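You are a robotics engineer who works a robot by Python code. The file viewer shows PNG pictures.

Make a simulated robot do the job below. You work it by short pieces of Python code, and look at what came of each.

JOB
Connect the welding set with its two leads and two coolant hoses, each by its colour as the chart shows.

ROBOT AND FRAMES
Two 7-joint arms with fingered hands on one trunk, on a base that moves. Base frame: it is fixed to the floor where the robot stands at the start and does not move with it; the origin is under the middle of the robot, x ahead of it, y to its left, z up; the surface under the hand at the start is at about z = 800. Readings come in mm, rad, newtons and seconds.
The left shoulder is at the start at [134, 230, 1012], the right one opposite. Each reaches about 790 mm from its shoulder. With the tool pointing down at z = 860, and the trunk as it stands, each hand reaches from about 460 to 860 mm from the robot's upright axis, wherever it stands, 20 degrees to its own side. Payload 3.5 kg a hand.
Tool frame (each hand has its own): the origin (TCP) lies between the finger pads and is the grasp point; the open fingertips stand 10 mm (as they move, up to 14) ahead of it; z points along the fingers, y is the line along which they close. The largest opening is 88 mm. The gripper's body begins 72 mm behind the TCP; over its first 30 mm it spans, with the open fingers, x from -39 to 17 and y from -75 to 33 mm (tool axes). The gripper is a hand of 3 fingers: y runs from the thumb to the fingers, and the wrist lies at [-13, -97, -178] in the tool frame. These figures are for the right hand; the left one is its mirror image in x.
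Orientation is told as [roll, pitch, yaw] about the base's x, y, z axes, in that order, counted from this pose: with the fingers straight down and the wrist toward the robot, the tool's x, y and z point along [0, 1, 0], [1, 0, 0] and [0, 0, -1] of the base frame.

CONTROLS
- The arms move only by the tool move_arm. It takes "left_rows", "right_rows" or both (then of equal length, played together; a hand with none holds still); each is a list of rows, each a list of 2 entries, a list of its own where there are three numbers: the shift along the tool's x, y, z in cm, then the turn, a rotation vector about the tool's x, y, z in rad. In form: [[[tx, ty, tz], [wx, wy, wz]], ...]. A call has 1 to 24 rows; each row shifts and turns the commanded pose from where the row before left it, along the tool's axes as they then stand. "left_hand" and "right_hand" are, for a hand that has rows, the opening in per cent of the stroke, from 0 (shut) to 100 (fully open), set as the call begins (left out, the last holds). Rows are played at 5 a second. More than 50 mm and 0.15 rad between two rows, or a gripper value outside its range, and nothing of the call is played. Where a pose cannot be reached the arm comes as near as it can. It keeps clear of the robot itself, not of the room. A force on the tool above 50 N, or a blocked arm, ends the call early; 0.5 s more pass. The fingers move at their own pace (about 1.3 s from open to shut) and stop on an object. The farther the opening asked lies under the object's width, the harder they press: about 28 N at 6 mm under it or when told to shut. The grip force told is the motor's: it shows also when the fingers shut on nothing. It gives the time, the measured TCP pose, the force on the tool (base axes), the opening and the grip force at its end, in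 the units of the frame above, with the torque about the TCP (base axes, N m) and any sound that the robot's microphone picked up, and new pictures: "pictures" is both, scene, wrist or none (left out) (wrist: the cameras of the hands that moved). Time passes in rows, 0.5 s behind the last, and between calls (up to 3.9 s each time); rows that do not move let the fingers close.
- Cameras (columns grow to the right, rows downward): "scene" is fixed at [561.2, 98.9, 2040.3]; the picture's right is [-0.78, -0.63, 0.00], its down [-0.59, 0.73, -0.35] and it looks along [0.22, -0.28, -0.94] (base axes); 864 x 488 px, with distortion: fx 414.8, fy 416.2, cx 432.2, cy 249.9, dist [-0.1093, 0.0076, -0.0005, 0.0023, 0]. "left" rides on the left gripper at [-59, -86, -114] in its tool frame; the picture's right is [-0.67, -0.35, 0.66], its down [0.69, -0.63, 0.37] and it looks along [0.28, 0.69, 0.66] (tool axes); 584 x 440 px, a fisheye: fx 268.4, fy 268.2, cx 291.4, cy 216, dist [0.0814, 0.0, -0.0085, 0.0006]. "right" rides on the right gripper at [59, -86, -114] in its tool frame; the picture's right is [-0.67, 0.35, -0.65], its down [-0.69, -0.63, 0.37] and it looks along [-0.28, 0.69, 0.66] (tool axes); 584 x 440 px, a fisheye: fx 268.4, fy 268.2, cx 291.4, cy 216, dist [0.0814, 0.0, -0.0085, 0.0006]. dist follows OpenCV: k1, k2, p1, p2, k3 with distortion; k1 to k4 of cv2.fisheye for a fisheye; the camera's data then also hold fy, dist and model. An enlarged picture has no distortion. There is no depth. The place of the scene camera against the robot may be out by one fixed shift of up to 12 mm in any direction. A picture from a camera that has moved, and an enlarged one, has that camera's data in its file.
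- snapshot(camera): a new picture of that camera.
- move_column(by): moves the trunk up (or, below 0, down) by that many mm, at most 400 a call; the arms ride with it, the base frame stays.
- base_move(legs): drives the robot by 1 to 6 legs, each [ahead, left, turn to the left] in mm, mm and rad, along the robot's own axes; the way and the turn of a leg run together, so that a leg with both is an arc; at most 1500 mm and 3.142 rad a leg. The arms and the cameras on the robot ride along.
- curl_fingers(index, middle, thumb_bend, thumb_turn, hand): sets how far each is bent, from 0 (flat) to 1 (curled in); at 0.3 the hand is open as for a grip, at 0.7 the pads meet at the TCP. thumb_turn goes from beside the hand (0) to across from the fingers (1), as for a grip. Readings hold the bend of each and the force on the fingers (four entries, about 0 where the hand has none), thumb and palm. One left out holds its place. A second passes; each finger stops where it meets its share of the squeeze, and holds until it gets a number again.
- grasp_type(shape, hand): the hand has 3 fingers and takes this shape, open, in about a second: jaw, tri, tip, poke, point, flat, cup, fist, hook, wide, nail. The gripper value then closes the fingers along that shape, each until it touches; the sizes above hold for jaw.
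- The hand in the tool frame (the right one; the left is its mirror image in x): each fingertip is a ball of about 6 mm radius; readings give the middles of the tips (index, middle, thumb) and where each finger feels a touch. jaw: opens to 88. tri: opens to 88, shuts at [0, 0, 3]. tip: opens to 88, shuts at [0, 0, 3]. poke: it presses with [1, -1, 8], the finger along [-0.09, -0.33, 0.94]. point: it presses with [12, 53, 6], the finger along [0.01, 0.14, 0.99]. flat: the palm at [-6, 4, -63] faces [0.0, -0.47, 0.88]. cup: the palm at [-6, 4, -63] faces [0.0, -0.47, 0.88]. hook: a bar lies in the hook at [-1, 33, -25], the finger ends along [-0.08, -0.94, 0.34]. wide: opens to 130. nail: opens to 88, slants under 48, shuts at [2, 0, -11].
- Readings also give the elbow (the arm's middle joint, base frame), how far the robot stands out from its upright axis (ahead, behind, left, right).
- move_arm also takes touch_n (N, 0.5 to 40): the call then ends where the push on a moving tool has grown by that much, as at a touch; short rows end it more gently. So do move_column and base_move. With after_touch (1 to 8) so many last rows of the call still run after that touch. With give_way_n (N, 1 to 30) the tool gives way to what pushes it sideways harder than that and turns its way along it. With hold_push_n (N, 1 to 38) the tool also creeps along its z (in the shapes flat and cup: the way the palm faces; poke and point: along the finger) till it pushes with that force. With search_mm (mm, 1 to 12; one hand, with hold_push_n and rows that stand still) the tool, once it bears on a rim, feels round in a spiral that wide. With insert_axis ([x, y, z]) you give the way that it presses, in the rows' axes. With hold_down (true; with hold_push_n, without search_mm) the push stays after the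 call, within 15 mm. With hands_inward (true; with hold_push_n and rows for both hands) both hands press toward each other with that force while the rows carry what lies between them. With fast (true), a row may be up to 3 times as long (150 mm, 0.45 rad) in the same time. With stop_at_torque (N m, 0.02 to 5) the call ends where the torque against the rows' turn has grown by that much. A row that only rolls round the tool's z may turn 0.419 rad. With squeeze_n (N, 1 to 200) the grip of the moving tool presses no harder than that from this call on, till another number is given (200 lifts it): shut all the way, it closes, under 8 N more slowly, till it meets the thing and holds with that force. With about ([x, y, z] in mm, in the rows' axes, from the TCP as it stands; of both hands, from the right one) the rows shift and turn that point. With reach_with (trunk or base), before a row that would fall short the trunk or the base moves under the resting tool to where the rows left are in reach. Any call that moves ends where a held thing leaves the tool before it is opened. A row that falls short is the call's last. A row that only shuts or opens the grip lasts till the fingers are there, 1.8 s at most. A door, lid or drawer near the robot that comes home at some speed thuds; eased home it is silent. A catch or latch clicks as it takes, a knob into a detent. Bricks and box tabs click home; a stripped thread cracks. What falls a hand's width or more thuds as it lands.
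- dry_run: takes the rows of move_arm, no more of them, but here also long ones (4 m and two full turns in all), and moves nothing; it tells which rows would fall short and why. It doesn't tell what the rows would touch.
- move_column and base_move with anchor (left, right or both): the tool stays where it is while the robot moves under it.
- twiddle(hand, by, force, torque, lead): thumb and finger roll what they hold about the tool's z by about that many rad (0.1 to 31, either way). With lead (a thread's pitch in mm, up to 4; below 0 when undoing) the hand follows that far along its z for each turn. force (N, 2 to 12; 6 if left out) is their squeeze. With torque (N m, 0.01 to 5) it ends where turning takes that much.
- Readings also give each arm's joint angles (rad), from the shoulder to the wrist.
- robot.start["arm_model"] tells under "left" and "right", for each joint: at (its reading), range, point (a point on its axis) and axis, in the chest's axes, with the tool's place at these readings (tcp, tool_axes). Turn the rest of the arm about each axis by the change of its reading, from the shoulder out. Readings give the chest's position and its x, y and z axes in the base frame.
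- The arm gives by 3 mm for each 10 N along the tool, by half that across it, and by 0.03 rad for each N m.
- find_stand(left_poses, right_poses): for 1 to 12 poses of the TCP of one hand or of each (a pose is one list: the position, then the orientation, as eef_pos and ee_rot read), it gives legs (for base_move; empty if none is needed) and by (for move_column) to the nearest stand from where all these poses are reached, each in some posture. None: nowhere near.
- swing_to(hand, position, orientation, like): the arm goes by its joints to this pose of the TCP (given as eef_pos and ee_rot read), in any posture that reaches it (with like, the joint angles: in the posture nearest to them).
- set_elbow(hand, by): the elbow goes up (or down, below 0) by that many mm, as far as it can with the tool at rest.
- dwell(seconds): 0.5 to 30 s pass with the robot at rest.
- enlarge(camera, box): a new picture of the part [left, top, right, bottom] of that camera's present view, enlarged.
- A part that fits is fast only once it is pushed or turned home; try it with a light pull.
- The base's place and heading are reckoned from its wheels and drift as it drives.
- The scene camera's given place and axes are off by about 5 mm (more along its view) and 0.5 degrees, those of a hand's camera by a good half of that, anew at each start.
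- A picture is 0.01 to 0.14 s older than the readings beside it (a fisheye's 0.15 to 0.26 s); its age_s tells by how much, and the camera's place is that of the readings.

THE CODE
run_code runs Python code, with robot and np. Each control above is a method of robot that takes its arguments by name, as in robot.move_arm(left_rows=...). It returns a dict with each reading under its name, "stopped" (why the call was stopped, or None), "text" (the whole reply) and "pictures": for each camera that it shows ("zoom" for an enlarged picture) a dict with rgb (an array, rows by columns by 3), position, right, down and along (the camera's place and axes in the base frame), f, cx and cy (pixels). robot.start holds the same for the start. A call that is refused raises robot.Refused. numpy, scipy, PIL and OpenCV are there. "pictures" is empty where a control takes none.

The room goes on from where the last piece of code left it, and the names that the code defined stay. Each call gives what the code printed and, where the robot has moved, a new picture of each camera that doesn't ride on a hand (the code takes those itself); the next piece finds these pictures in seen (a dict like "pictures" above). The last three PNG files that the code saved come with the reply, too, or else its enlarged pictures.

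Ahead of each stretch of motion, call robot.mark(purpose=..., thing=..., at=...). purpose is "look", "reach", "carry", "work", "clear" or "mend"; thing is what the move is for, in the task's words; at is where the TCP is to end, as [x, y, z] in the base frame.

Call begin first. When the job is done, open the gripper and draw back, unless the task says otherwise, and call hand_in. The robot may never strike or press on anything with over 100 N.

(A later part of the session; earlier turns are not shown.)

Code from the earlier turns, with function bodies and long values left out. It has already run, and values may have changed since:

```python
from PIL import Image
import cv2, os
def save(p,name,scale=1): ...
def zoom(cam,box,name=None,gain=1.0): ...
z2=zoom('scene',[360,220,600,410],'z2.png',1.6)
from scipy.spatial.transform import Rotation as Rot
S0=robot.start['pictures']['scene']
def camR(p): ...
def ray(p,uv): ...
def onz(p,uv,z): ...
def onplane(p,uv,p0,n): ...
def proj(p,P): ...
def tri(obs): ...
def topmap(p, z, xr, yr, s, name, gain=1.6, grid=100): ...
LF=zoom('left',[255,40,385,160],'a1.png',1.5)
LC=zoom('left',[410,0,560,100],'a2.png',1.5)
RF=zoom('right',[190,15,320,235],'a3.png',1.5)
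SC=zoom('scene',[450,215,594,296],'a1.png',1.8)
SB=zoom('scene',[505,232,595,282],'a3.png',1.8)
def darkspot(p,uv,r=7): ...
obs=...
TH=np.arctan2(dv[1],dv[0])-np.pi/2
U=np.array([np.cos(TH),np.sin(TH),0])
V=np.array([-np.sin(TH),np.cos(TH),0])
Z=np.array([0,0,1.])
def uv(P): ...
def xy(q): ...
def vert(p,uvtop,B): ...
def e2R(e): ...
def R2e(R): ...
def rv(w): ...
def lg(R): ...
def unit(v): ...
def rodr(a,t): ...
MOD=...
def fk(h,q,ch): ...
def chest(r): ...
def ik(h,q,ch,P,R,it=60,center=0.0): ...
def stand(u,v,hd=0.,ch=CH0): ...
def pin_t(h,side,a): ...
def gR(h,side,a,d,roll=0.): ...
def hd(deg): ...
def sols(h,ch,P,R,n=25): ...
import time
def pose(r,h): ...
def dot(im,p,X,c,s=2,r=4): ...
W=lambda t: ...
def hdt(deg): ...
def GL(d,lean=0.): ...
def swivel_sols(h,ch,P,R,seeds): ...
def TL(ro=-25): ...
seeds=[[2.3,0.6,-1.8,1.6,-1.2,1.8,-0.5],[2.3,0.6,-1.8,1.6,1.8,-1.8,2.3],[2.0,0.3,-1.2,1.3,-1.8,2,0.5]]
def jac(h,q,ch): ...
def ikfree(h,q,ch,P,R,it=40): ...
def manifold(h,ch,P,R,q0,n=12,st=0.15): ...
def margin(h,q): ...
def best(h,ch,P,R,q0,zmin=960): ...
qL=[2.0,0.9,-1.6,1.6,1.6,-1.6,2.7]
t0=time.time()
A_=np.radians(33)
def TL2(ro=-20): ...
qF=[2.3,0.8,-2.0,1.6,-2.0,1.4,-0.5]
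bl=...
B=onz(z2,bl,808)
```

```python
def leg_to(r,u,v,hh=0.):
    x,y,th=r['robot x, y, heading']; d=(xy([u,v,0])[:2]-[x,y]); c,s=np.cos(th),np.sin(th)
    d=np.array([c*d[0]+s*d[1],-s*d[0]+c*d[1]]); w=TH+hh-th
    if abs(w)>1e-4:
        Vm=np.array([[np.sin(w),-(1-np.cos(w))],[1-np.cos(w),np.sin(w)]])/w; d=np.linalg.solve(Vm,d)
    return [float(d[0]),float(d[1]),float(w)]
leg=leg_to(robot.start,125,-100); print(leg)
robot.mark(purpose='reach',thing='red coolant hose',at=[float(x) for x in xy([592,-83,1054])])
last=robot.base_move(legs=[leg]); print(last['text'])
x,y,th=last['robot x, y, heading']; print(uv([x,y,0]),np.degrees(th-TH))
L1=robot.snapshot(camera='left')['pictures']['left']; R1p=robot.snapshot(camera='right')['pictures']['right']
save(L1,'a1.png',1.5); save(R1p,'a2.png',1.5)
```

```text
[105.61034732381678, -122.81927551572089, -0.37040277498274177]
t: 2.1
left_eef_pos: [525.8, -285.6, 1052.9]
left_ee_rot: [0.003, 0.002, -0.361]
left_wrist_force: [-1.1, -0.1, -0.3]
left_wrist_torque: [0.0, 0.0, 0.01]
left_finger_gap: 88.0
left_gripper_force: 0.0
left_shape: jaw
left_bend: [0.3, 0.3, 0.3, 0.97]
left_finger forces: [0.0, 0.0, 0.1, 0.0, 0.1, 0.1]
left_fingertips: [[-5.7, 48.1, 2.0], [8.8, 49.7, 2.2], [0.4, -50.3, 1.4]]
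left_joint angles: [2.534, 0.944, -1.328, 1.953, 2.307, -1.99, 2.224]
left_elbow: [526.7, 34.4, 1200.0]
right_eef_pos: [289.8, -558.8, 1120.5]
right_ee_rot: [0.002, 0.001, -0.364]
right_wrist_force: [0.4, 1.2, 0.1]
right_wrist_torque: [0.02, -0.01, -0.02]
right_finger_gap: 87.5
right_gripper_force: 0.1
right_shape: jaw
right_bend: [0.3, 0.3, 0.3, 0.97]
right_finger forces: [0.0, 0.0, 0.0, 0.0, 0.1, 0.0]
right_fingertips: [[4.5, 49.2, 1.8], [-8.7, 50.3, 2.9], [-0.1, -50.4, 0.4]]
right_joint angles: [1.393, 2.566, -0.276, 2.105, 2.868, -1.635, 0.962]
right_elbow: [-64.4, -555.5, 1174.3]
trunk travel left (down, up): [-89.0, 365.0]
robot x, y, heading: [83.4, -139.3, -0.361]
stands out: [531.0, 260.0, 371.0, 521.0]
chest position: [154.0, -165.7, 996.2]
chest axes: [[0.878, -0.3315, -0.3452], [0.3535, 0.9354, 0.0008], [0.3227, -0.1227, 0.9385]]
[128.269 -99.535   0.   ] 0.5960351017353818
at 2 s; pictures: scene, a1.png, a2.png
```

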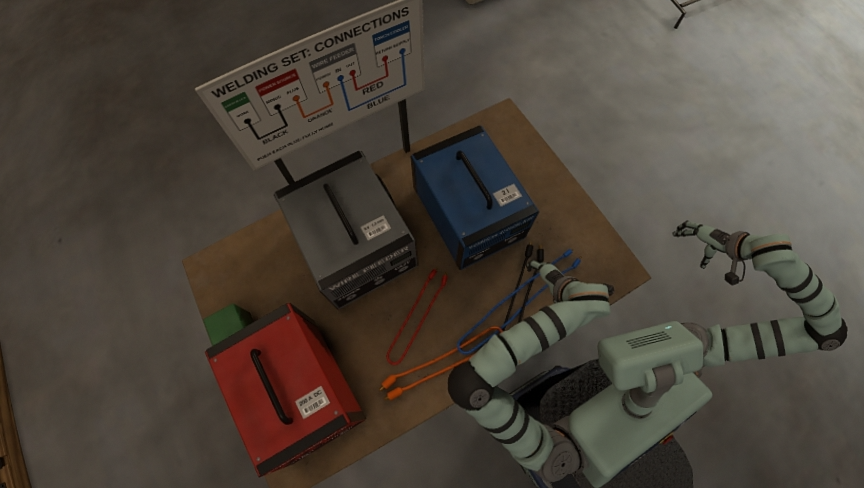

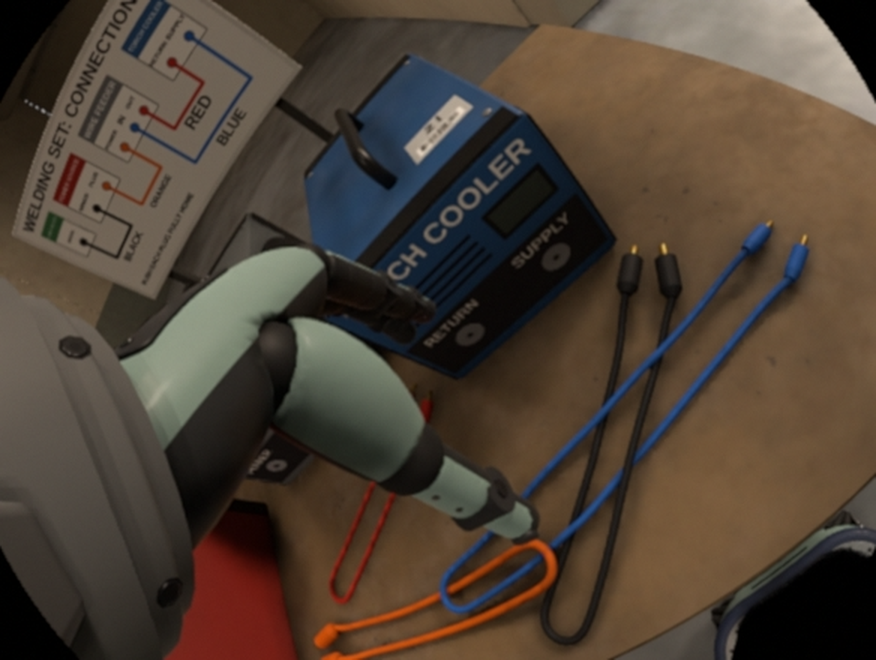

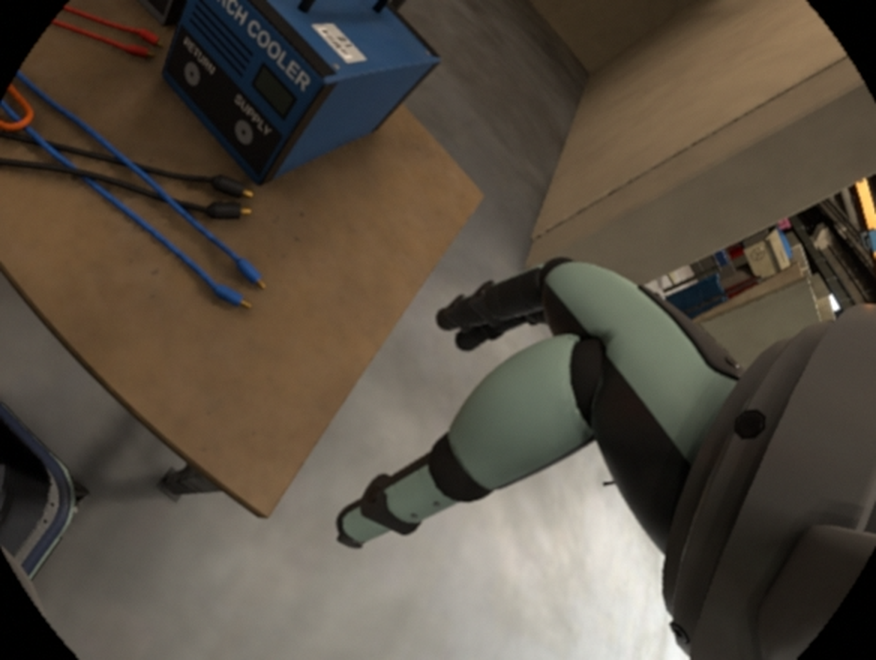

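```python
from scipy import ndimage as ni
PT={k:tri(o)[0] for k,o in obs.items()}
def zat(cam,P,half=36,base=None):
    if base is None: base=robot.snapshot(camera=cam)['pictures'][cam]
    c=proj(base,P)[0]; H,Wd=base['rgb'].shape[:2]
    if not(0<c[0]<Wd and 0<c[1]<H): return None
    hx=half*(864/486 if cam=='scene' else 1)
    box=[int(max(0,c[0]-hx)),int(max(0,c[1]-half)),int(min(Wd,c[0]+hx)),int(min(H,c[1]+half))]
    return zoom(cam,box)
def gam(a,g=1.5): return np.ascontiguousarray((255*(np.asarray(a)/255.)**(1/g)).astype(np.uint8))
def ring(p,guess,Rmm=15,P=None):
    # centre of the grey socket ring near the guess (pixel)
    im=cv2.GaussianBlur(p['rgb'].astype(np.float32),(0,0),1.0); g=im.mean(2)
    dist=np.linalg.norm(np.array(P)-p['position']); ca=(np.array(P)-p['position'])@p['along']/dist
    rp=p['f']*Rmm/dist/ca**1.5
    yy,xx=np.mgrid[:g.shape[0],:g.shape[1]]; near=np.hypot(xx-guess[0],yy-guess[1])<2.2*rp
    lo=np.percentile(g[near],25); hi=np.percentile(g[np.hypot(xx-guess[0],yy-guess[1])<1.2*rp],80)
    m=ni.binary_fill_holes((g>(lo+hi)/2)&near); k=max(1,int(rp/6))
    mo=cv2.morphologyEx(m.astype(np.uint8),cv2.MORPH_OPEN,cv2.getStructuringElement(cv2.MORPH_ELLIPSE,(2*k+1,2*k+1)))
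    cs,_=cv2.findContours(mo,cv2.RETR_EXTERNAL,cv2.CHAIN_APPROX_NONE); bst=None
    for c in cs:
        if len(c)<20: continue
        e=cv2.fitEllipse(c); A=np.pi*e[1][0]*e[1][1]/4; sc=abs(cv2.contourArea(c)/A-1)*5+np.hypot(e[0][0]-guess[0],e[0][1]-guess[1])/rp*0.3+abs(np.log(max(e[1])/2/rp))
        if bst is None or sc<bst[0]: bst=(sc,e)
    return bst[1]
def sheet(items,name,g=1.5,cols=3,size=420):
    ims=[]
    for it in items:
        im=gam(it if isinstance(it,np.ndarray) else it['rgb'],g)
        ims.append(im)
    H=max(i.shape[0] for i in ims); Wd=max(i.shape[1] for i in ims); rows=(len(ims)+cols-1)//cols
    out=np.zeros((H*rows,Wd*min(cols,len(ims)),3),np.uint8)
    for k,i in enumerate(ims): out[k//cols*H:k//cols*H+i.shape[0],k%cols*Wd:k%cols*Wd+i.shape[1]]=i
    Image.fromarray(out).save(name)
OB=[]  # (name, camera, stand, picture, pixel)
def sock_obs(name,cam,st,base=None,half=36,p=None,guess=None):
    if p is None: p=zat(cam,PT[name],half,base)
    if p is None: return None
    e=ring(p,proj(p,PT[name])[0] if guess is None else guess,P=PT[name]); OB.append((name,cam,st,p,e[0]))
    im=p['rgb'].astype(np.uint8).copy(); cv2.ellipse(im,e,(0,255,0),1); cv2.drawMarker(im,(int(round(e[0][0])),int(round(e[0][1]))),(0,255,0),0,5)
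    c=np.array(e[0]).astype(int); h=110
    im=cv2.copyMakeBorder(im,h,h,h,h,0); return im[c[1]:c[1]+2*h,c[0]:c[0]+2*h]
ims=[]
for n in ('POWER','IN','OUT','RETURN','SUPPLY'):
    ims.append(sock_obs(n,'scene',-1,S0,40) if n not in('SUPPLY',) else sock_obs(n,'scene',-1,p=SC,guess=(369,152)))
for n,p,g_ in [('POWER',LF,(106,461)),('IN',LF,(236,358)),('OUT',LF,(364,258)),('RETURN',LC,(93,471)),('SUPPLY',LC,(259,358))]: ims.append(sock_obs(n,'left',0,p=p,guess=g_))
for n,p,g_ in [('POWER',RF,(206,99)),('IN',RF,(250,176)),('OUT',RF,(287,240)),('RETURN',RF,(337,425))]: ims.append(sock_obs(n,'right',0,p=p,guess=g_))
for n in ('POWER','RETURN','SUPPLY'): ims.append(sock_obs(n,'left',1,L1,45))
for n in ('RETURN','SUPPLY'): ims.append(sock_obs(n,'right',1,R1p,45))
sheet(ims,'a1.png',cols=5)
PL1=zoom('left',[400,130,560,220]); PR1=zoom('right',[125,100,195,215])
sheet([PL1],'a2.png'); sheet([PR1],'a3.png')
```

```text
at 2 s; pictures: a1.png, a2.png, a3.png
```

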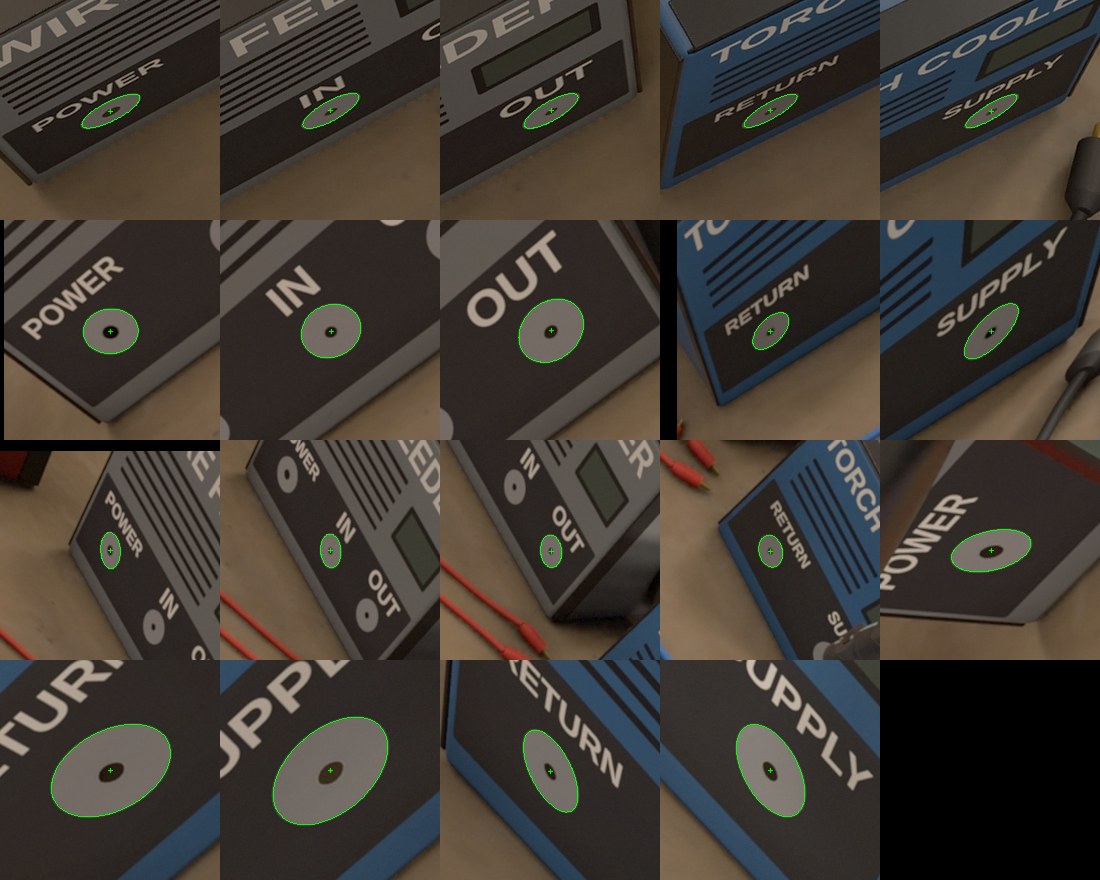

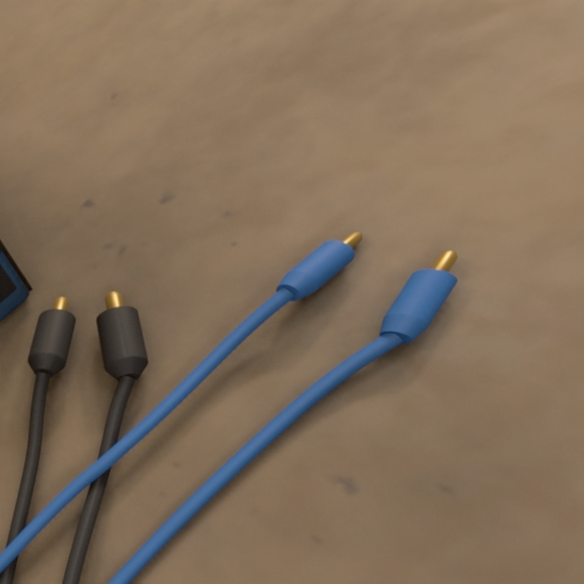

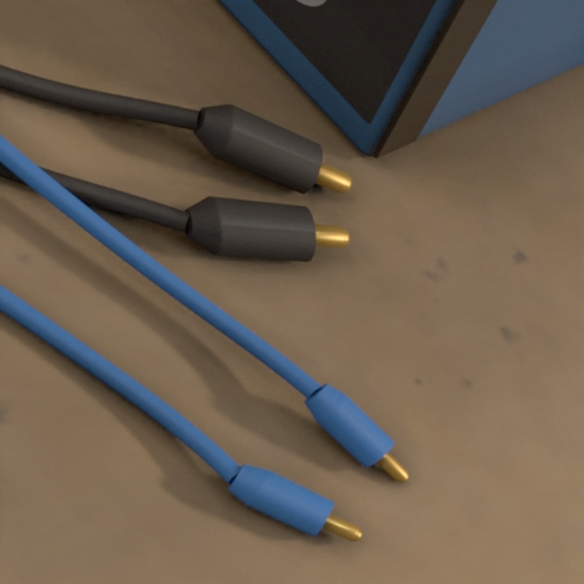

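```python
from scipy.optimize import least_squares
for n,c,s,p,q in [('BUtip','left',1,PL1,(358,236)),('BLtip','left',1,PL1,(453,254)),('K1tip','left',1,PL1,(63,299)),('K2tip','left',1,PL1,(112,295)),
 ('BUtip','right',1,PR1,(406,477)),('BLtip','right',1,PR1,(358,536)),('K1tip','right',1,PR1,(347,185)),('K2tip','right',1,PR1,(345,238)),
 ('BUtip','scene',-1,SB,(649,169)),('BLtip','scene',-1,SB,(727,242)),('K1tip','scene',-1,SB,(248,104)),('K2tip','scene',-1,SB,(336,134)),
 ('st1','left',1,PL1,(88,203)),('st2','left',1,PL1,(166,199)),('st1','right',1,PR1,(519,257)),('st2','right',1,PR1,(506,334)),('st1','scene',-1,SB,(507,52)),('st2','scene',-1,SB,(507,110))][:12]:
    OB.append((n,c,s,p,q))
CAL={'left':np.zeros(6),'right':np.zeros(6),'scene':np.zeros(6)}; ST={0:np.zeros(3),1:np.zeros(3)}; STC={0:np.zeros(3),1:np.r_[last['robot x, y, heading'][:2],0]}
REF=1; STSIG={0:(5,0.01)}
def corr(p,cam,st=None,cal=None,sts=None):
    c=(cal or CAL)[cam]; R=camR(p); U_,_,Vt=np.linalg.svd(R); R=U_@Vt
    o=np.array(p['position'],float)+R@c[:3]; R=R@rv(c[3:])
    if cam!='scene' and st is not None and st!=REF:
        s=(sts or ST)[st]; Rz=rodr(Z,s[2]); o=Rz@(o-STC[st])+STC[st]+[s[0],s[1],0]; R=Rz@R
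    q=dict(p); q['position']=o; q['right'],q['down'],q['along']=R.T
    return q
def BA(show=True):
    global PT
    names=sorted({o[0] for o in OB if sum(x[0]==o[0] for x in OB)>1}); ob=[o for o in OB if o[0] in names]
    sk=[s for s in ST if s!=REF]
    for n in names:
        if n not in PT: PT[n]=tri([(corr(o[3],o[1],o[2]),o[4]) for o in ob if o[0]==n])[0]
    dc=[ray(o[3],o[4])[0]@camR(o[3]) for o in ob]
    def un(x):
        cal={c:x[6*i:6*i+6] for i,c in enumerate(('left','right','scene'))}; sts={s:x[18+3*i:21+3*i] for i,s in enumerate(sk)}
        k=18+3*len(sk); return cal,sts,{n:x[k+3*i:k+3*i+3] for i,n in enumerate(names)}
    def res(x,raw=False):
        cal,sts,pt=un(x); r=[]
        for o,d in zip(ob,dc):
            q=corr(o[3],o[1],o[2],cal,sts); v=(pt[o[0]]-q['position'])@camR(q); D=np.linalg.norm(v); e=v-d*(v@d)/(d@d)
            r.append(e if raw else e/(np.hypot(0.35,D*(0.0004 if o[1]=='scene' else 0.0012))))
        if raw: return r
        for c in cal: r.append(cal[c]/(np.r_[[9]*3,[0.009]*3] if c=='scene' else np.r_[[2.5]*3,[0.005]*3]))
        for s in sk: r.append(sts[s]/np.array([STSIG[s][0],STSIG[s][0],STSIG[s][1]]))
        return np.concatenate(r)
    x0=np.r_[CAL['left'],CAL['right'],CAL['scene'],np.concatenate([ST[s] for s in sk]),np.concatenate([PT[n] for n in names])]
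    sol=least_squares(res,x0,x_scale='jac',loss='soft_l1',f_scale=2); cal,sts,pt=un(sol.x); CAL.update(cal); ST.update(sts); PT.update(pt)
    sd=un(np.sqrt(np.diag(np.linalg.inv(sol.jac.T@sol.jac)))); rr=res(sol.x,True)
    if show:
        for c in cal: print(c,cal[c][:3].round(1),np.degrees(cal[c][3:]).round(2),'sd',sd[0][c][:3].round(1),np.degrees(sd[0][c][3:]).round(2))
        for s in sk: print('stand',s,sts[s][:2].round(1),np.degrees(sts[s][2]).round(2))
        for n in names: print(n.ljust(7),uv(pt[n]).round(1),'sd',sd[2][n].round(1),[round(float(np.linalg.norm(e)),1) for o,e in zip(ob,rr) if o[0]==n])
BA()
CH=chest(last); qn=np.array(last['left_joint angles'])
Rh=GL(hdt(-44),9); Ph=xy([640,110,1050])
ms=[(q,pts) for q,pts in manifold('left',CH,Ph,Rh,qF) if margin('left',q)>0.05]
for q,pts in ms[::2]: print(q.round(2),uv(pts[3]).round(0))
```

```text
left [-0.1  0.1  0.1] [ 0.01  0.18 -0.09] sd [2.  2.  2.1] [0.19 0.21 0.16]
right [ 0.4 -0.2 -0. ] [ 0.01  0.29 -0.06] sd [2.1 2.1 2. ] [0.22 0.22 0.18]
scene [-1.1  3.8  2.2] [-0.18 -0.2   0.08] sd [6.8 7.  7.6] [0.32 0.28 0.21]
stand 0 [-1.8  1.4] 0.28
BLtip   [ 630.9 -323.7  811.8] sd [2.6 2.5 4.2] [0.4, 0.2, 0.3]
BUtip   [ 665.7 -317.9  809.1] sd [2.8 2.6 4.2] [0.7, 0.6, 0.3]
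IN      [862.1 265.9 859.4] sd [5.1 3.5 4.2] [0.0, 0.0, 0.0]
K1tip   [ 751.7 -213.5  812.6] sd [3.3 2.4 4. ] [0.6, 0.4, 0.4]
K2tip   [ 727.8 -231.3  815.6] sd [3.1 2.4 4. ] [0.4, 0.3, 0.3]
OUT     [862.4 186.2 859.2] sd [4.8 3.1 4. ] [0.0, 0.1, 0.0]
POWER   [861.9 360.5 859.5] sd [5.4 4.1 4.2] [0.1, 0.2, 0.1, 0.3]
RETURN  [782.6 -28.1 859.4] sd [3.7 2.4 3.6] [0.1, 0.3, 0.8, 0.2, 0.4]
SUPPLY  [ 776.9 -147.5  859.3] sd [3.5 2.3 3.6] [0.1, 0.3, 0.3, 0.2]
[ 2.91  1.52 -1.99  2.35 -2.36  1.69 -1.35] [ 357.  359. 1188.]
[ 2.73  1.54 -1.78  2.36 -2.41  1.78 -1.41] [ 369.  364. 1173.]
[ 2.55  1.55 -1.57  2.36 -2.47  1.87 -1.47] [ 380.  368. 1158.]
[ 2.38  1.54 -1.37  2.36 -2.52  1.96 -1.54] [ 392.  371. 1142.]
[ 2.21  1.52 -1.17  2.35 -2.59  2.06 -1.62] [ 404.  372. 1127.]
at 2 s; pictures: none, as the robot has not moved
```

```python
BOX={'feeder':((862,1170),(133,412),(800,1026)),'feedH':((910,1120),(260,285),(1020,1072)),'cooler':((776,1080),(-212,42),(800,1004)),'coolH':((820,1030),(-100,-65),(1000,1050)),
'power':((537,866),(480,724),(800,1058)),'powerH':((590,810),(590,615),(1050,1105)),'green':((890,997),(657,756),(800,922)),'table':((462,1275),(-498,800),(760,800))}
SPH=[((-5,16,4),6),((9,16,4),6),((0,-16,4),6),((-7,26,-25),8),((10,26,-25),8),((0,28,-62),20),((0,-32,-22),10),((0,-38,-65),24),((10,-20,-95),32),((13,-60,-130),42),((13,-97,-178),58),((-63,-95,-123),18)]
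def clear(P,R,h='left',skip=()):
    bst=(1e9,None,None)
    for i,(c,r) in enumerate(SPH):
        c=np.array(c,float)*([1,1,1] if h=='left' else [-1,1,1]); w=uv(P+R@c)
        for n,b in BOX.items():
            if n in skip: continue
            b=np.array(b,float); d=np.linalg.norm(np.maximum(0,np.maximum(b[:,0]-w,w-b[:,1])))-r
            if d<bst[0]: bst=(round(float(d),1),n,i)
    return bst
Ph=xy([660,110,1030])
ms=[(q,pts) for q,pts in manifold('left',CH,Ph,Rh,qF) if margin('left',q)>0.05]
qt=min(ms,key=lambda t:abs(t[0][0]-2.55))[0]; print(qt)
p0=fk('left',qn,CH)[0]
for s in np.linspace(0,1,13):
    p,Rr,pts,_=fk('left',qn+(qt-qn)*s,CH); d=unit(Ph-p0); t=np.clip((p-p0)@d,0,np.linalg.norm(Ph-p0))
    print(round(s,2),uv(p).round(0),'wrist',uv(pts[5]).round(0),'off',round(np.linalg.norm(p-p0-d*t)),clear(p,Rr))
```

```text
[ 2.569  1.524 -1.7    2.337 -2.491  1.765 -1.39 ]
0.0 [ 590.  -74. 1057.] wrist [ 492.  -63. 1234.] off 0 (170.2, 'cooler', 3)
0.08 [ 631.  -94. 1084.] wrist [ 496.  -49. 1229.] off 53 (144.5, 'cooler', 1)
0.17 [ 659. -113. 1125.] wrist [ 500.  -35. 1224.] off 105 (155.9, 'cooler', 1)
0.25 [ 667. -131. 1171.] wrist [ 503.  -21. 1218.] off 149 (183.9, 'cooler', 2)
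0.33 [ 652. -147. 1207.] wrist [ 505.   -7. 1212.] off 178 (216.1, 'coolH', 2)
0.42 [ 621. -160. 1222.] wrist [ 507.    7. 1206.] off 189 (242.0, 'cooler', 11)
0.5 [ 586. -167. 1209.] wrist [ 508.   21. 1200.] off 178 (226.0, 'cooler', 11)
0.58 [ 560. -161. 1171.] wrist [ 509.   35. 1193.] off 146 (226.7, 'cooler', 11)
0.67 [ 553. -137. 1117.] wrist [ 508.   48. 1186.] off 95 (229.2, 'cooler', 5)
0.75 [ 569.  -95. 1065.] wrist [ 507.   62. 1179.] off 30 (188.4, 'cooler', 5)
0.83 [ 601.  -34. 1029.] wrist [ 506.   75. 1171.] off 22 (150.9, 'cooler', 5)
0.92 [ 636.   37. 1018.] wrist [ 504.   87. 1163.] off 23 (118.8, 'cooler', 0)
1.0 [ 660.  110. 1030.] wrist [ 501.  100. 1155.] off 0 (122.4, 'cooler', 0)
at 2 s; pictures: none, as the robot has not moved
```

```python
def fl(v): return [float(x) for x in v]
robot.mark(purpose='reach',thing='red coolant hose plug',at=fl(Ph))
try:
    last=robot.swing_to(hand='left',position=fl(Ph),orientation=fl(R2e(Rh)),like=fl(qt))
    print(last['text'])
except robot.Refused as e: print('refused',e)
L2=robot.snapshot(camera='left')['pictures']['left']; save(L2,'a1.png',1.5)
```

```text
t: 7.5
left_eef_pos: [655.9, -137.2, 1030.9]
left_ee_rot: [-0.577, -0.156, 0.435]
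left_wrist_force: [1.2, 0.2, 0.8]
left_wrist_torque: [0.06, -0.02, -0.02]
left_finger_gap: 88.1
left_gripper_force: 0.0
left_shape: jaw
left_bend: [0.3, 0.3, 0.3, 0.97]
left_finger forces: [0.0, 0.0, 0.0, 0.1, 0.0, 0.1]
left_fingertips: [[-5.7, 48.1, 2.0], [8.8, 49.7, 2.2], [0.4, -50.3, 1.4]]
left_joint angles: [2.539, 1.532, -1.648, 2.344, -2.498, 1.798, -1.41]
left_elbow: [494.8, 197.3, 1152.8]
right_eef_pos: [290.3, -558.3, 1120.4]
right_ee_rot: [0.002, 0.001, -0.364]
right_wrist_force: [0.9, -0.3, 0.3]
right_wrist_torque: [0.02, -0.03, 0.03]
right_finger_gap: 87.5
right_gripper_force: 0.0
right_shape: jaw
right_bend: [0.3, 0.3, 0.3, 0.97]
right_finger forces: [0.0, 0.0, 0.0, 0.0, 0.0, 0.1]
right_fingertips: [[4.5, 49.2, 1.8], [-8.7, 50.3, 2.9], [-0.1, -50.4, 0.4]]
right_joint angles: [1.393, 2.566, -0.276, 2.103, 2.866, -1.634, 0.962]
right_elbow: [-63.2, -558.6, 1172.3]
trunk travel left (down, up): [-89.0, 365.0]
robot x, y, heading: [83.4, -139.2, -0.361]
stands out: [583.0, 260.0, 530.0, 520.0]
chest position: [154.5, -165.6, 995.7]
chest axes: [[0.878, -0.3316, -0.3453], [0.3534, 0.9355, 0.0002], [0.3229, -0.1222, 0.9385]]
at 8 s; pictures: scene, a1.png
```

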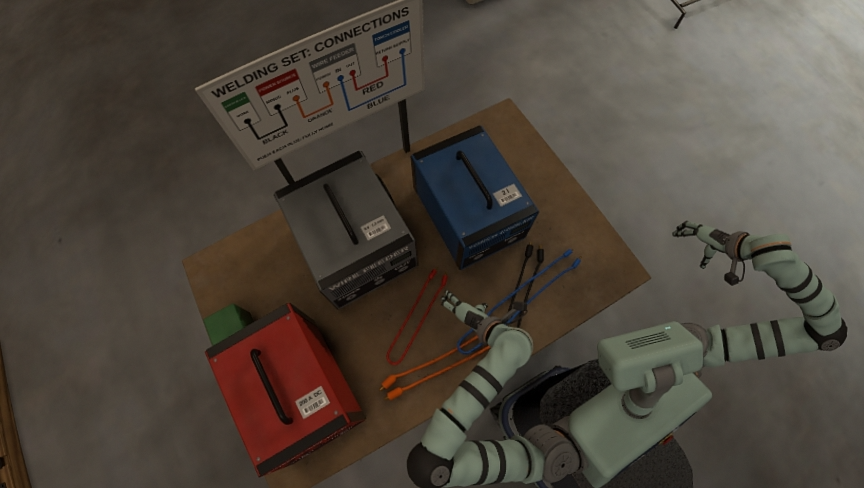

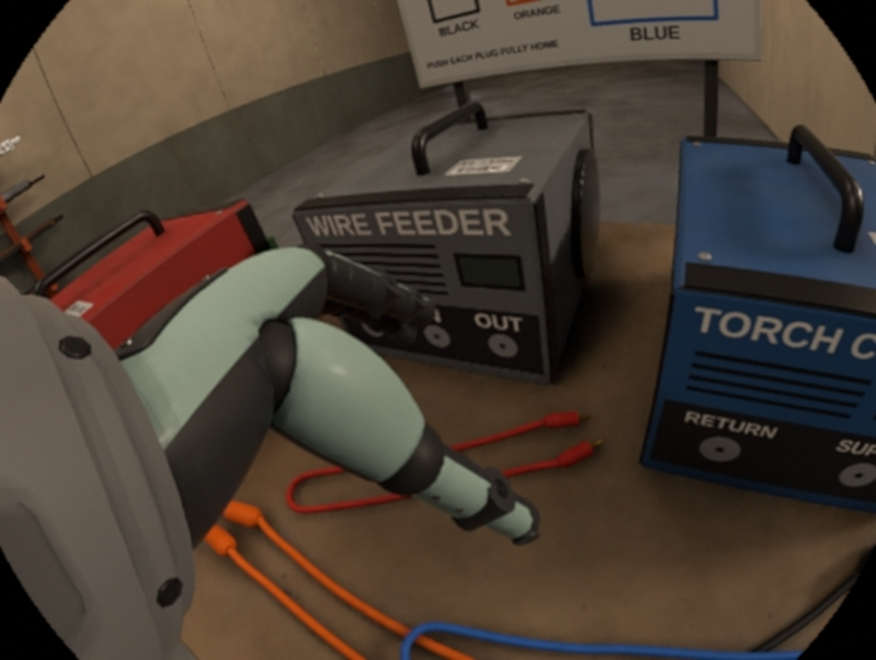

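```python
ims=[sock_obs(n,'left',1,L2,40) for n in ('IN','OUT','RETURN','SUPPLY')]
sheet(ims,'a1.png',cols=4)
BA()
RL2=zoom('left',[345,255,420,330]); RS=zoom('scene',[405,255,475,300])
sheet([RL2],'a2.png',1.8); sheet([RS],'a3.png',1.8)
```

```text
left [-1.4  0.6  0.1] [ 0.07  0.14 -0.07] sd [1.2 1.3 2.1] [0.15 0.16 0.13]
right [ 0.4 -0.8 -0.4] [ 0.08  0.28 -0.  ] sd [2.  2.  1.9] [0.18 0.2  0.15]
scene [-1.3  3.6  1.8] [-0.17 -0.24  0.11] sd [6.  6.9 6.1] [0.32 0.28 0.17]
stand 0 [-1.2  0.6] 0.31
BLtip   [ 631.4 -322.6  812.5] sd [2.1 2.1 3.4] [0.5, 0.2, 0.3]
BUtip   [ 666.3 -316.8  809.9] sd [2.2 2.2 3.4] [0.7, 0.6, 0.3]
IN      [862.4 266.7 861. ] sd [3.9 1.3 2.6] [0.1, 0.1, 0.0, 0.1]
K1tip   [ 752.2 -212.3  813.6] sd [2.6 1.8 3. ] [0.6, 0.4, 0.4]
K2tip   [ 728.3 -230.2  816.6] sd [2.5 1.9 3. ] [0.4, 0.4, 0.3]
OUT     [862.7 187.1 860.7] sd [3.8 1.  2.6] [0.0, 0.1, 0.1, 0.1]
POWER   [862.4 361.3 861.1] sd [4.3 1.7 2.8] [0.0, 0.1, 0.1, 0.1]
RETURN  [783.1 -27.1 860.7] sd [2.8 1.1 2.5] [0.1, 0.3, 0.9, 0.2, 0.4, 0.1]
SUPPLY  [ 777.3 -146.4  860.6] sd [2.6 1.6 2.5] [0.2, 0.4, 0.3, 0.2, 0.2]
at 8 s; pictures: a1.png, a2.png, a3.png
```

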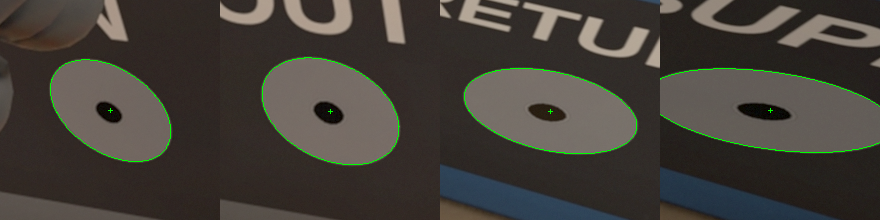

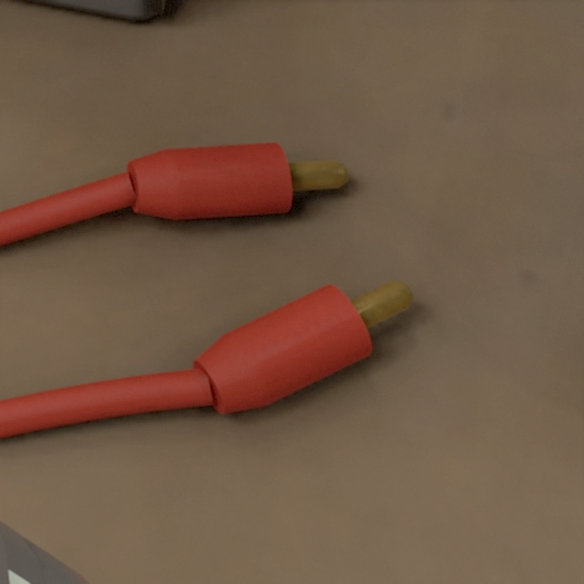

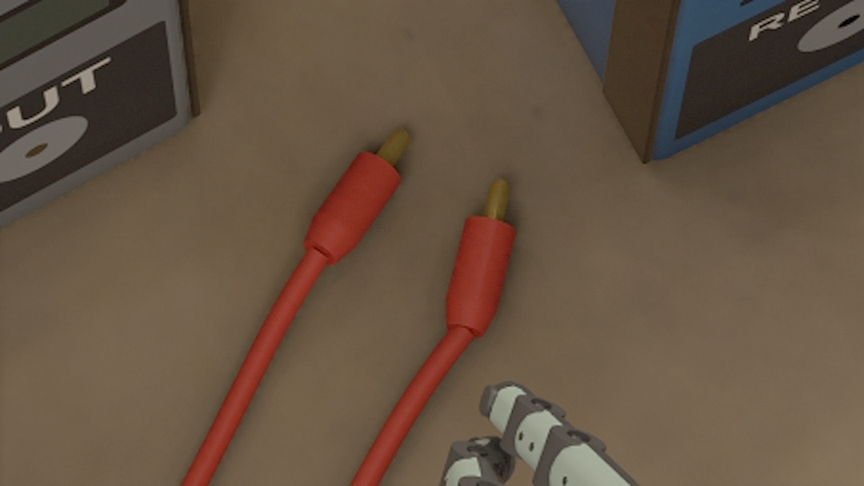

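```python
SHAPE={'hose':np.array([8,24,34,5.5,3,14.]),'lead':np.array([11,33,43,5.5,4,16.])}
def circ(C,d,r,n=40):
    a=unit(np.cross(d,[0.1,0.2,1])); b=np.cross(d,a); t=np.linspace(0,2*np.pi,n,endpoint=False)[:,None]
    return C+r*(np.cos(t)*a+np.sin(t)*b)
def hulls(p,F,d,sh):
    Rb,Lc,Lt,Rr,rp,Lp=sh; out=[]
    for prof in ([(0,Rb),(-Lc,Rb),(-Lt,Rr)],[(0,rp),(Lp-2.5,rp),(Lp,rp*0.55)]):
        q=proj(p,np.vstack([circ(F+d*s,d,r) for s,r in prof])); i=cv2.convexHull(q.astype(np.float32),returnPoints=False)[:,0]; out.append(q[i])
    return out
def sdist(H,X):
    A=H; B=np.roll(H,-1,0); E=B-A; L=np.linalg.norm(E,axis=1); k=L>1e-6; A,E,L=A[k],E[k],L[k]
    N=np.c_[E[:,1],-E[:,0]]/L[:,None]; N*=np.sign(((A-H.mean(0))*N).sum(1))[:,None]
    return ((X[:,None]-A[None])*N[None]).sum(2).max(1)
def samp(H,n):
    Hc=np.vstack([H,H[:1]]); s=np.r_[0,np.cumsum(np.linalg.norm(np.diff(Hc,axis=0),axis=1))]; t=np.linspace(0,s[-1],n,endpoint=False)
    f=lambda t:np.c_[np.interp(t%s[-1],s,Hc[:,0]),np.interp(t%s[-1],s,Hc[:,1])]
    X=f(t); T_=f(t+1.5)-f(t-1.5); N=np.c_[T_[:,1],-T_[:,0]]; N/=np.linalg.norm(N,axis=1,keepdims=True); N*=np.sign(((X-H.mean(0))*N).sum(1))[:,None]
    return X,N
def feat(p):
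    if '_f' not in p:
        im=cv2.GaussianBlur(p['rgb'].astype(np.float32),(0,0),1.2)+6; lgm=np.log(im); m=lgm.mean(2,keepdims=True); p['_f']=np.dstack([(lgm-m)*1.5,m*0.8]).astype(np.float32)
    return p['_f']
def edges(p,X,N,w):
    f=feat(p); t=np.arange(-w,w+0.01,0.5); Q=(X[:,None]+N[:,None]*t[None,:,None]).astype(np.float32)
    a=cv2.remap(f,Q[...,0]+N[:,0:1].astype(np.float32),Q[...,1]+N[:,1:2].astype(np.float32),cv2.INTER_LINEAR,borderMode=cv2.BORDER_REPLICATE); b=cv2.remap(f,Q[...,0]-N[:,0:1].astype(np.float32),Q[...,1]-N[:,1:2].astype(np.float32),cv2.INTER_LINEAR,borderMode=cv2.BORDER_REPLICATE)
    g=np.linalg.norm(a-b,axis=2); i=(g*np.exp(-0.5*(t/w)**2)).argmax(1); gm=g[np.arange(len(X)),i]
    return X+N*t[i][:,None],(gm>0.07)&(i>0)&(i<len(t)-1)
def fitplug(views,F,d,kind,shape=False,prior=None,ws=(12,8,5,4,3),excl=None):
    sh=SHAPE[kind].copy(); d0=unit(d); a=unit(np.cross(d0,[0.1,0.2,1])); b=np.cross(d0,a)
    x=np.r_[F,0,0,sh if shape else []]
    un=lambda x:(x[:3],unit(d0+a*x[3]+b*x[4]),x[5:] if shape else sh)
    for w in ws:
        data=[]
        for vi,p in enumerate(views):
            F_,d_,s_=un(x); Hb,Hp=hulls(p,F_,d_,s_); sc=np.linalg.norm(np.diff(proj(p,[F_,F_+np.array(p['right'])]),axis=0))
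            rear=proj(p,F_-d_*(s_[2]+1))[0]
            for j,(H,Ho,n) in enumerate(((Hb,Hp,90),(Hp,Hb,36))):
                X,N=samp(H,n); k=sdist(Ho,X)>2
                if j==0: k&=np.linalg.norm(X-rear,axis=1)>4.5*sc
                if excl: k&=~excl(vi,X)
                if k.sum()==0: continue
                E,ok=edges(p,X[k],N[k],w*max(1,sc/4)); data.append((vi,j,E[ok],sc))
        def res(x):
            F_,d_,s_=un(x); Hs=[hulls(p,F_,d_,s_) for p in views]
            r=[sdist(Hs[vi][j],E)/sc/0.3 for vi,j,E,sc in data if len(E)]
            if prior: r.append(np.atleast_1d(prior(F_,d_)))
            return np.concatenate(r)
        sol=least_squares(res,x,loss='cauchy',f_scale=1.0,diff_step=None,x_scale=np.r_[1,1,1,.03,.03,[1]*(6 if shape else 0)],max_nfev=25); x=sol.x
    F_,d_,s_=un(x); ims=[]
    for vi,p in enumerate(views):
        im=p['rgb'].astype(np.uint8).copy()
        for H in hulls(p,F_,d_,s_): cv2.polylines(im,[np.round(H*8).astype(np.int32)],True,(0,255,0),1,cv2.LINE_AA,3)
        ims.append(im)
    return F_,d_,s_,ims,float(np.median(np.abs(sol.fun))*0.3)
def azel(d): return round(float(np.degrees(np.arctan2(d@V,d@U))),1),round(float(np.degrees(np.arcsin(d[2]))),1)
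def initplug(o1,o2,kind):
    T_=tri([(p,a) for p,a,b in (o1,o2)])[0]; B_=tri([(p,b) for p,a,b in (o1,o2)])[0]; d=unit(T_-B_)
    sh=SHAPE[kind]; return (T_+B_)/2+d*(sh[2]-sh[5])/2,d
vL=corr(RL2,'left'); vS=corr(RS,'scene'); PLG={}
out=[]
for n,a,b in [('R2',((409,294),(207,387)),((501,182),(466,331))),('R1',((346,175),(133,186)),((405,133),(320,254)))]:
    F,d=initplug((vL,*a),(vS,*b),'hose'); F,d,s,ims,e=fitplug([vL,vS],F,d,'hose',shape=True); PLG[n]=(F,d)
    print(n,uv(F),azel(d),s,e); out+=ims
sheet(out,'a1.png',1.8,cols=2)
```

```text
R2 [792.941  81.26  813.758] (-43.9, 1.0) [ 7.448 24.054 31.84   5.406  2.876 13.715] 0.045190187983394796
R1 [823.655 100.316 813.336] (-62.4, -8.5) [ 7.422 23.975 32.015  5.466  2.942 13.619] 0.09394835078237336
at 8 s; pictures: a1.png
```

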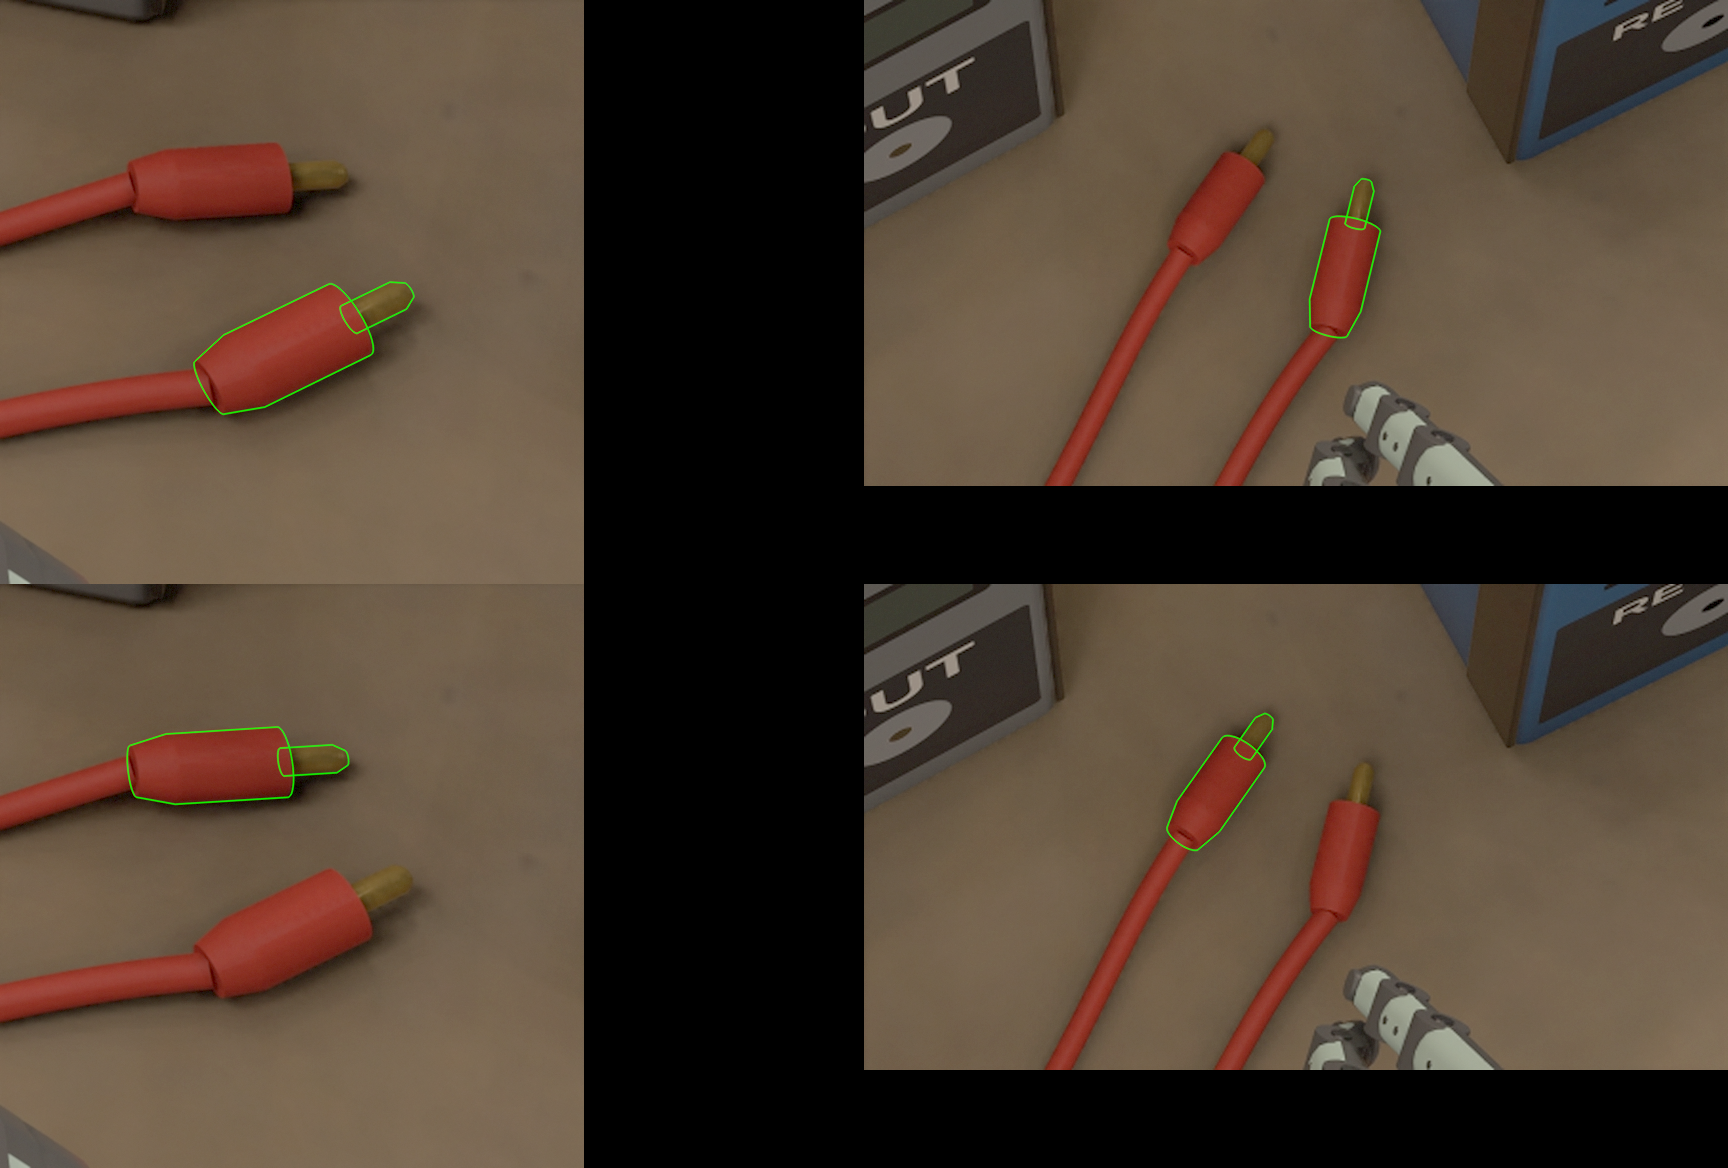

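```python
SHAPE['hose']=np.array([7.47,24,32,5.45,2.92,13.8])
ZT=806.
for k in BOX: 
    b=list(BOX[k]); 
    if k=='table': b[2]=(760,ZT)
    BOX[k]=tuple(b)
def plan(h,wps,vmax=40,wmax=0.14,blend=60,ease=True,start=None,nmin=2):
    # wps: list of (P,R); returns absolute poses, corners rounded
    P0,Rs=start or pose(last,h); W=[(P0,Rs)]+[(np.array(p,float),r) for p,r in wps]
    Ps=[P0]; Rr=[Rs]
    for (pa,ra),(pb,rb) in zip(W[:-1],W[1:]):
        w=lg(rb@ra.T); n=max(2,int(20*max(np.linalg.norm(pb-pa)/vmax,np.linalg.norm(w)/wmax)))
        for s in np.linspace(0,1,n+1)[1:]: Ps.append(pa+(pb-pa)*s); Rr.append(rv(w*s)@ra)
    Ps=np.array(Ps); Q=Rot.from_matrix(np.array(Rr)).as_quat()
    for i in range(1,len(Q)):
        if Q[i]@Q[i-1]<0: Q[i]*=-1
    k=max(1,int(20*blend/vmax)) if ease else 1
    ker=np.ones(k)/k; X=np.c_[Ps,Q]; X=np.vstack([np.repeat(X[:1],k-1,0),X,np.repeat(X[-1:],k-1,0)])
    X=np.array([np.convolve(X[:,j],ker,'valid') for j in range(7)]).T
    n=max(nmin,int(np.ceil((len(X)-1)/20))); t=np.linspace(0,len(X)-1,n+1)[1:]
    X=np.array([np.interp(t,np.arange(len(X)),X[:,j]) for j in range(7)]).T
    return [(x[:3],Rot.from_quat(x[3:]).as_matrix()) for x in X]
def torows(h,poses,start=None):
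    P,R=start or pose(last,h); rows=[]
    for p,r in poses: rows.append([fl(R.T@(p-P)/10),fl(lg(R.T@r))]); P,R=p,r
    return rows
def check(h,poses,skip=(),dry=True):
    c=min((clear(p,r,h,skip)+(i,) for i,(p,r) in enumerate(poses)),key=lambda t:t[0])
    t=robot.dry_run(**{h+'_rows':torows(h,poses)[:24]})['text'].split('\n')[0] if dry else ''
    print(len(poses),'rows; least clearance',c,'|',t); return c,t
def rep(h='left'):
    P,R=pose(last,h)
    print('t',last['t'],'stopped:',last['stopped'],'| tcp',uv(P).round(1),'F',uv(np.array(last[h+'_wrist_force'])).round(1),'gap',last[h+'_finger_gap'],'grip',last[h+'_gripper_force'])
    print('   tips',last[h+'_fingertips'],'ff',last[h+'_finger forces'],'q',last[h+'_joint angles'],'elbow',uv(np.array(last[h+'_elbow'])).round(0))
    known=set(robot.start.keys())
    for k in last:
        if k not in known: print('   ',k,':',last[k])
def go(h,poses,hand=None,**kw):
    global last
    rows=torows(h,poses)
    for i in range(0,len(rows),24):
        a={h+'_rows':rows[i:i+24]}
        if hand is not None and i==0: a[h+'_hand']=hand
        last=robot.move_arm(**a,**kw)
        if last['stopped']: break
    rep(h); P,R=pose(last,h); print('   miss',uv(P-poses[-1][0]).round(1),np.degrees(lg(R@poses[-1][1].T)).round(2))
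def snap(cam='left'): return robot.snapshot(camera=cam)['pictures'][cam]
def grasp_pose(F,d,lean=9,back=14.5,depth=3.5,a=None):
    R=gR('left',1,A_ if a is None else a,d,np.radians(lean)); pt=R.T@d
    n=np.array([pt[2],0,-pt[0]])   # across the plug, toward the finger ends
    return F-d*back-R@n*depth,R
F,d=PLG['R2']; Pg,Rg=grasp_pose(F,d); print(uv(Pg),clear(Pg,Rg),clear(Pg,Rg,skip=('table',)))
Pv=Pg+Z*42-d*12
ps=plan('left',[(Pv,Rg)],vmax=35); c,t=check('left',ps)
if t.startswith('every'):
    robot.mark(purpose='reach',thing='red coolant hose plug',at=fl(Pg))
    go('left',ps,hand=32)
    L3=snap(); save(L3,'a1.png',1.5)
```

```text
[782.071  90.957 816.967] (-0.8, 'table', 2) (30.5, 'cooler', 2)
8 rows; least clearance (40.1, 'cooler', 2, 7) | every row is in reach
t 9.6 stopped: None | tcp [773.   98.2 856.4] F [ 0.9 -0.9  0.1] gap 28.1 grip 0.2
   tips [[-4.3, 19.3, 2.3], [9.3, 20.2, 3.6], [-0.3, -19.8, 2.1]] ff [0.0, 0.0, 0.0, 0.0, 0.1, 0.0] q [2.149, 1.21, -1.911, 2.059, -2.876, 1.412, -0.929] elbow [ 481.  318. 1105.]
    left joints allow a turn about the tool's z of : [0.0, -4.538]
   miss [-0.5 -1.1 -2.4] [-0.04 -0.02 -0.18]
at 10 s; pictures: scene, a1.png
```

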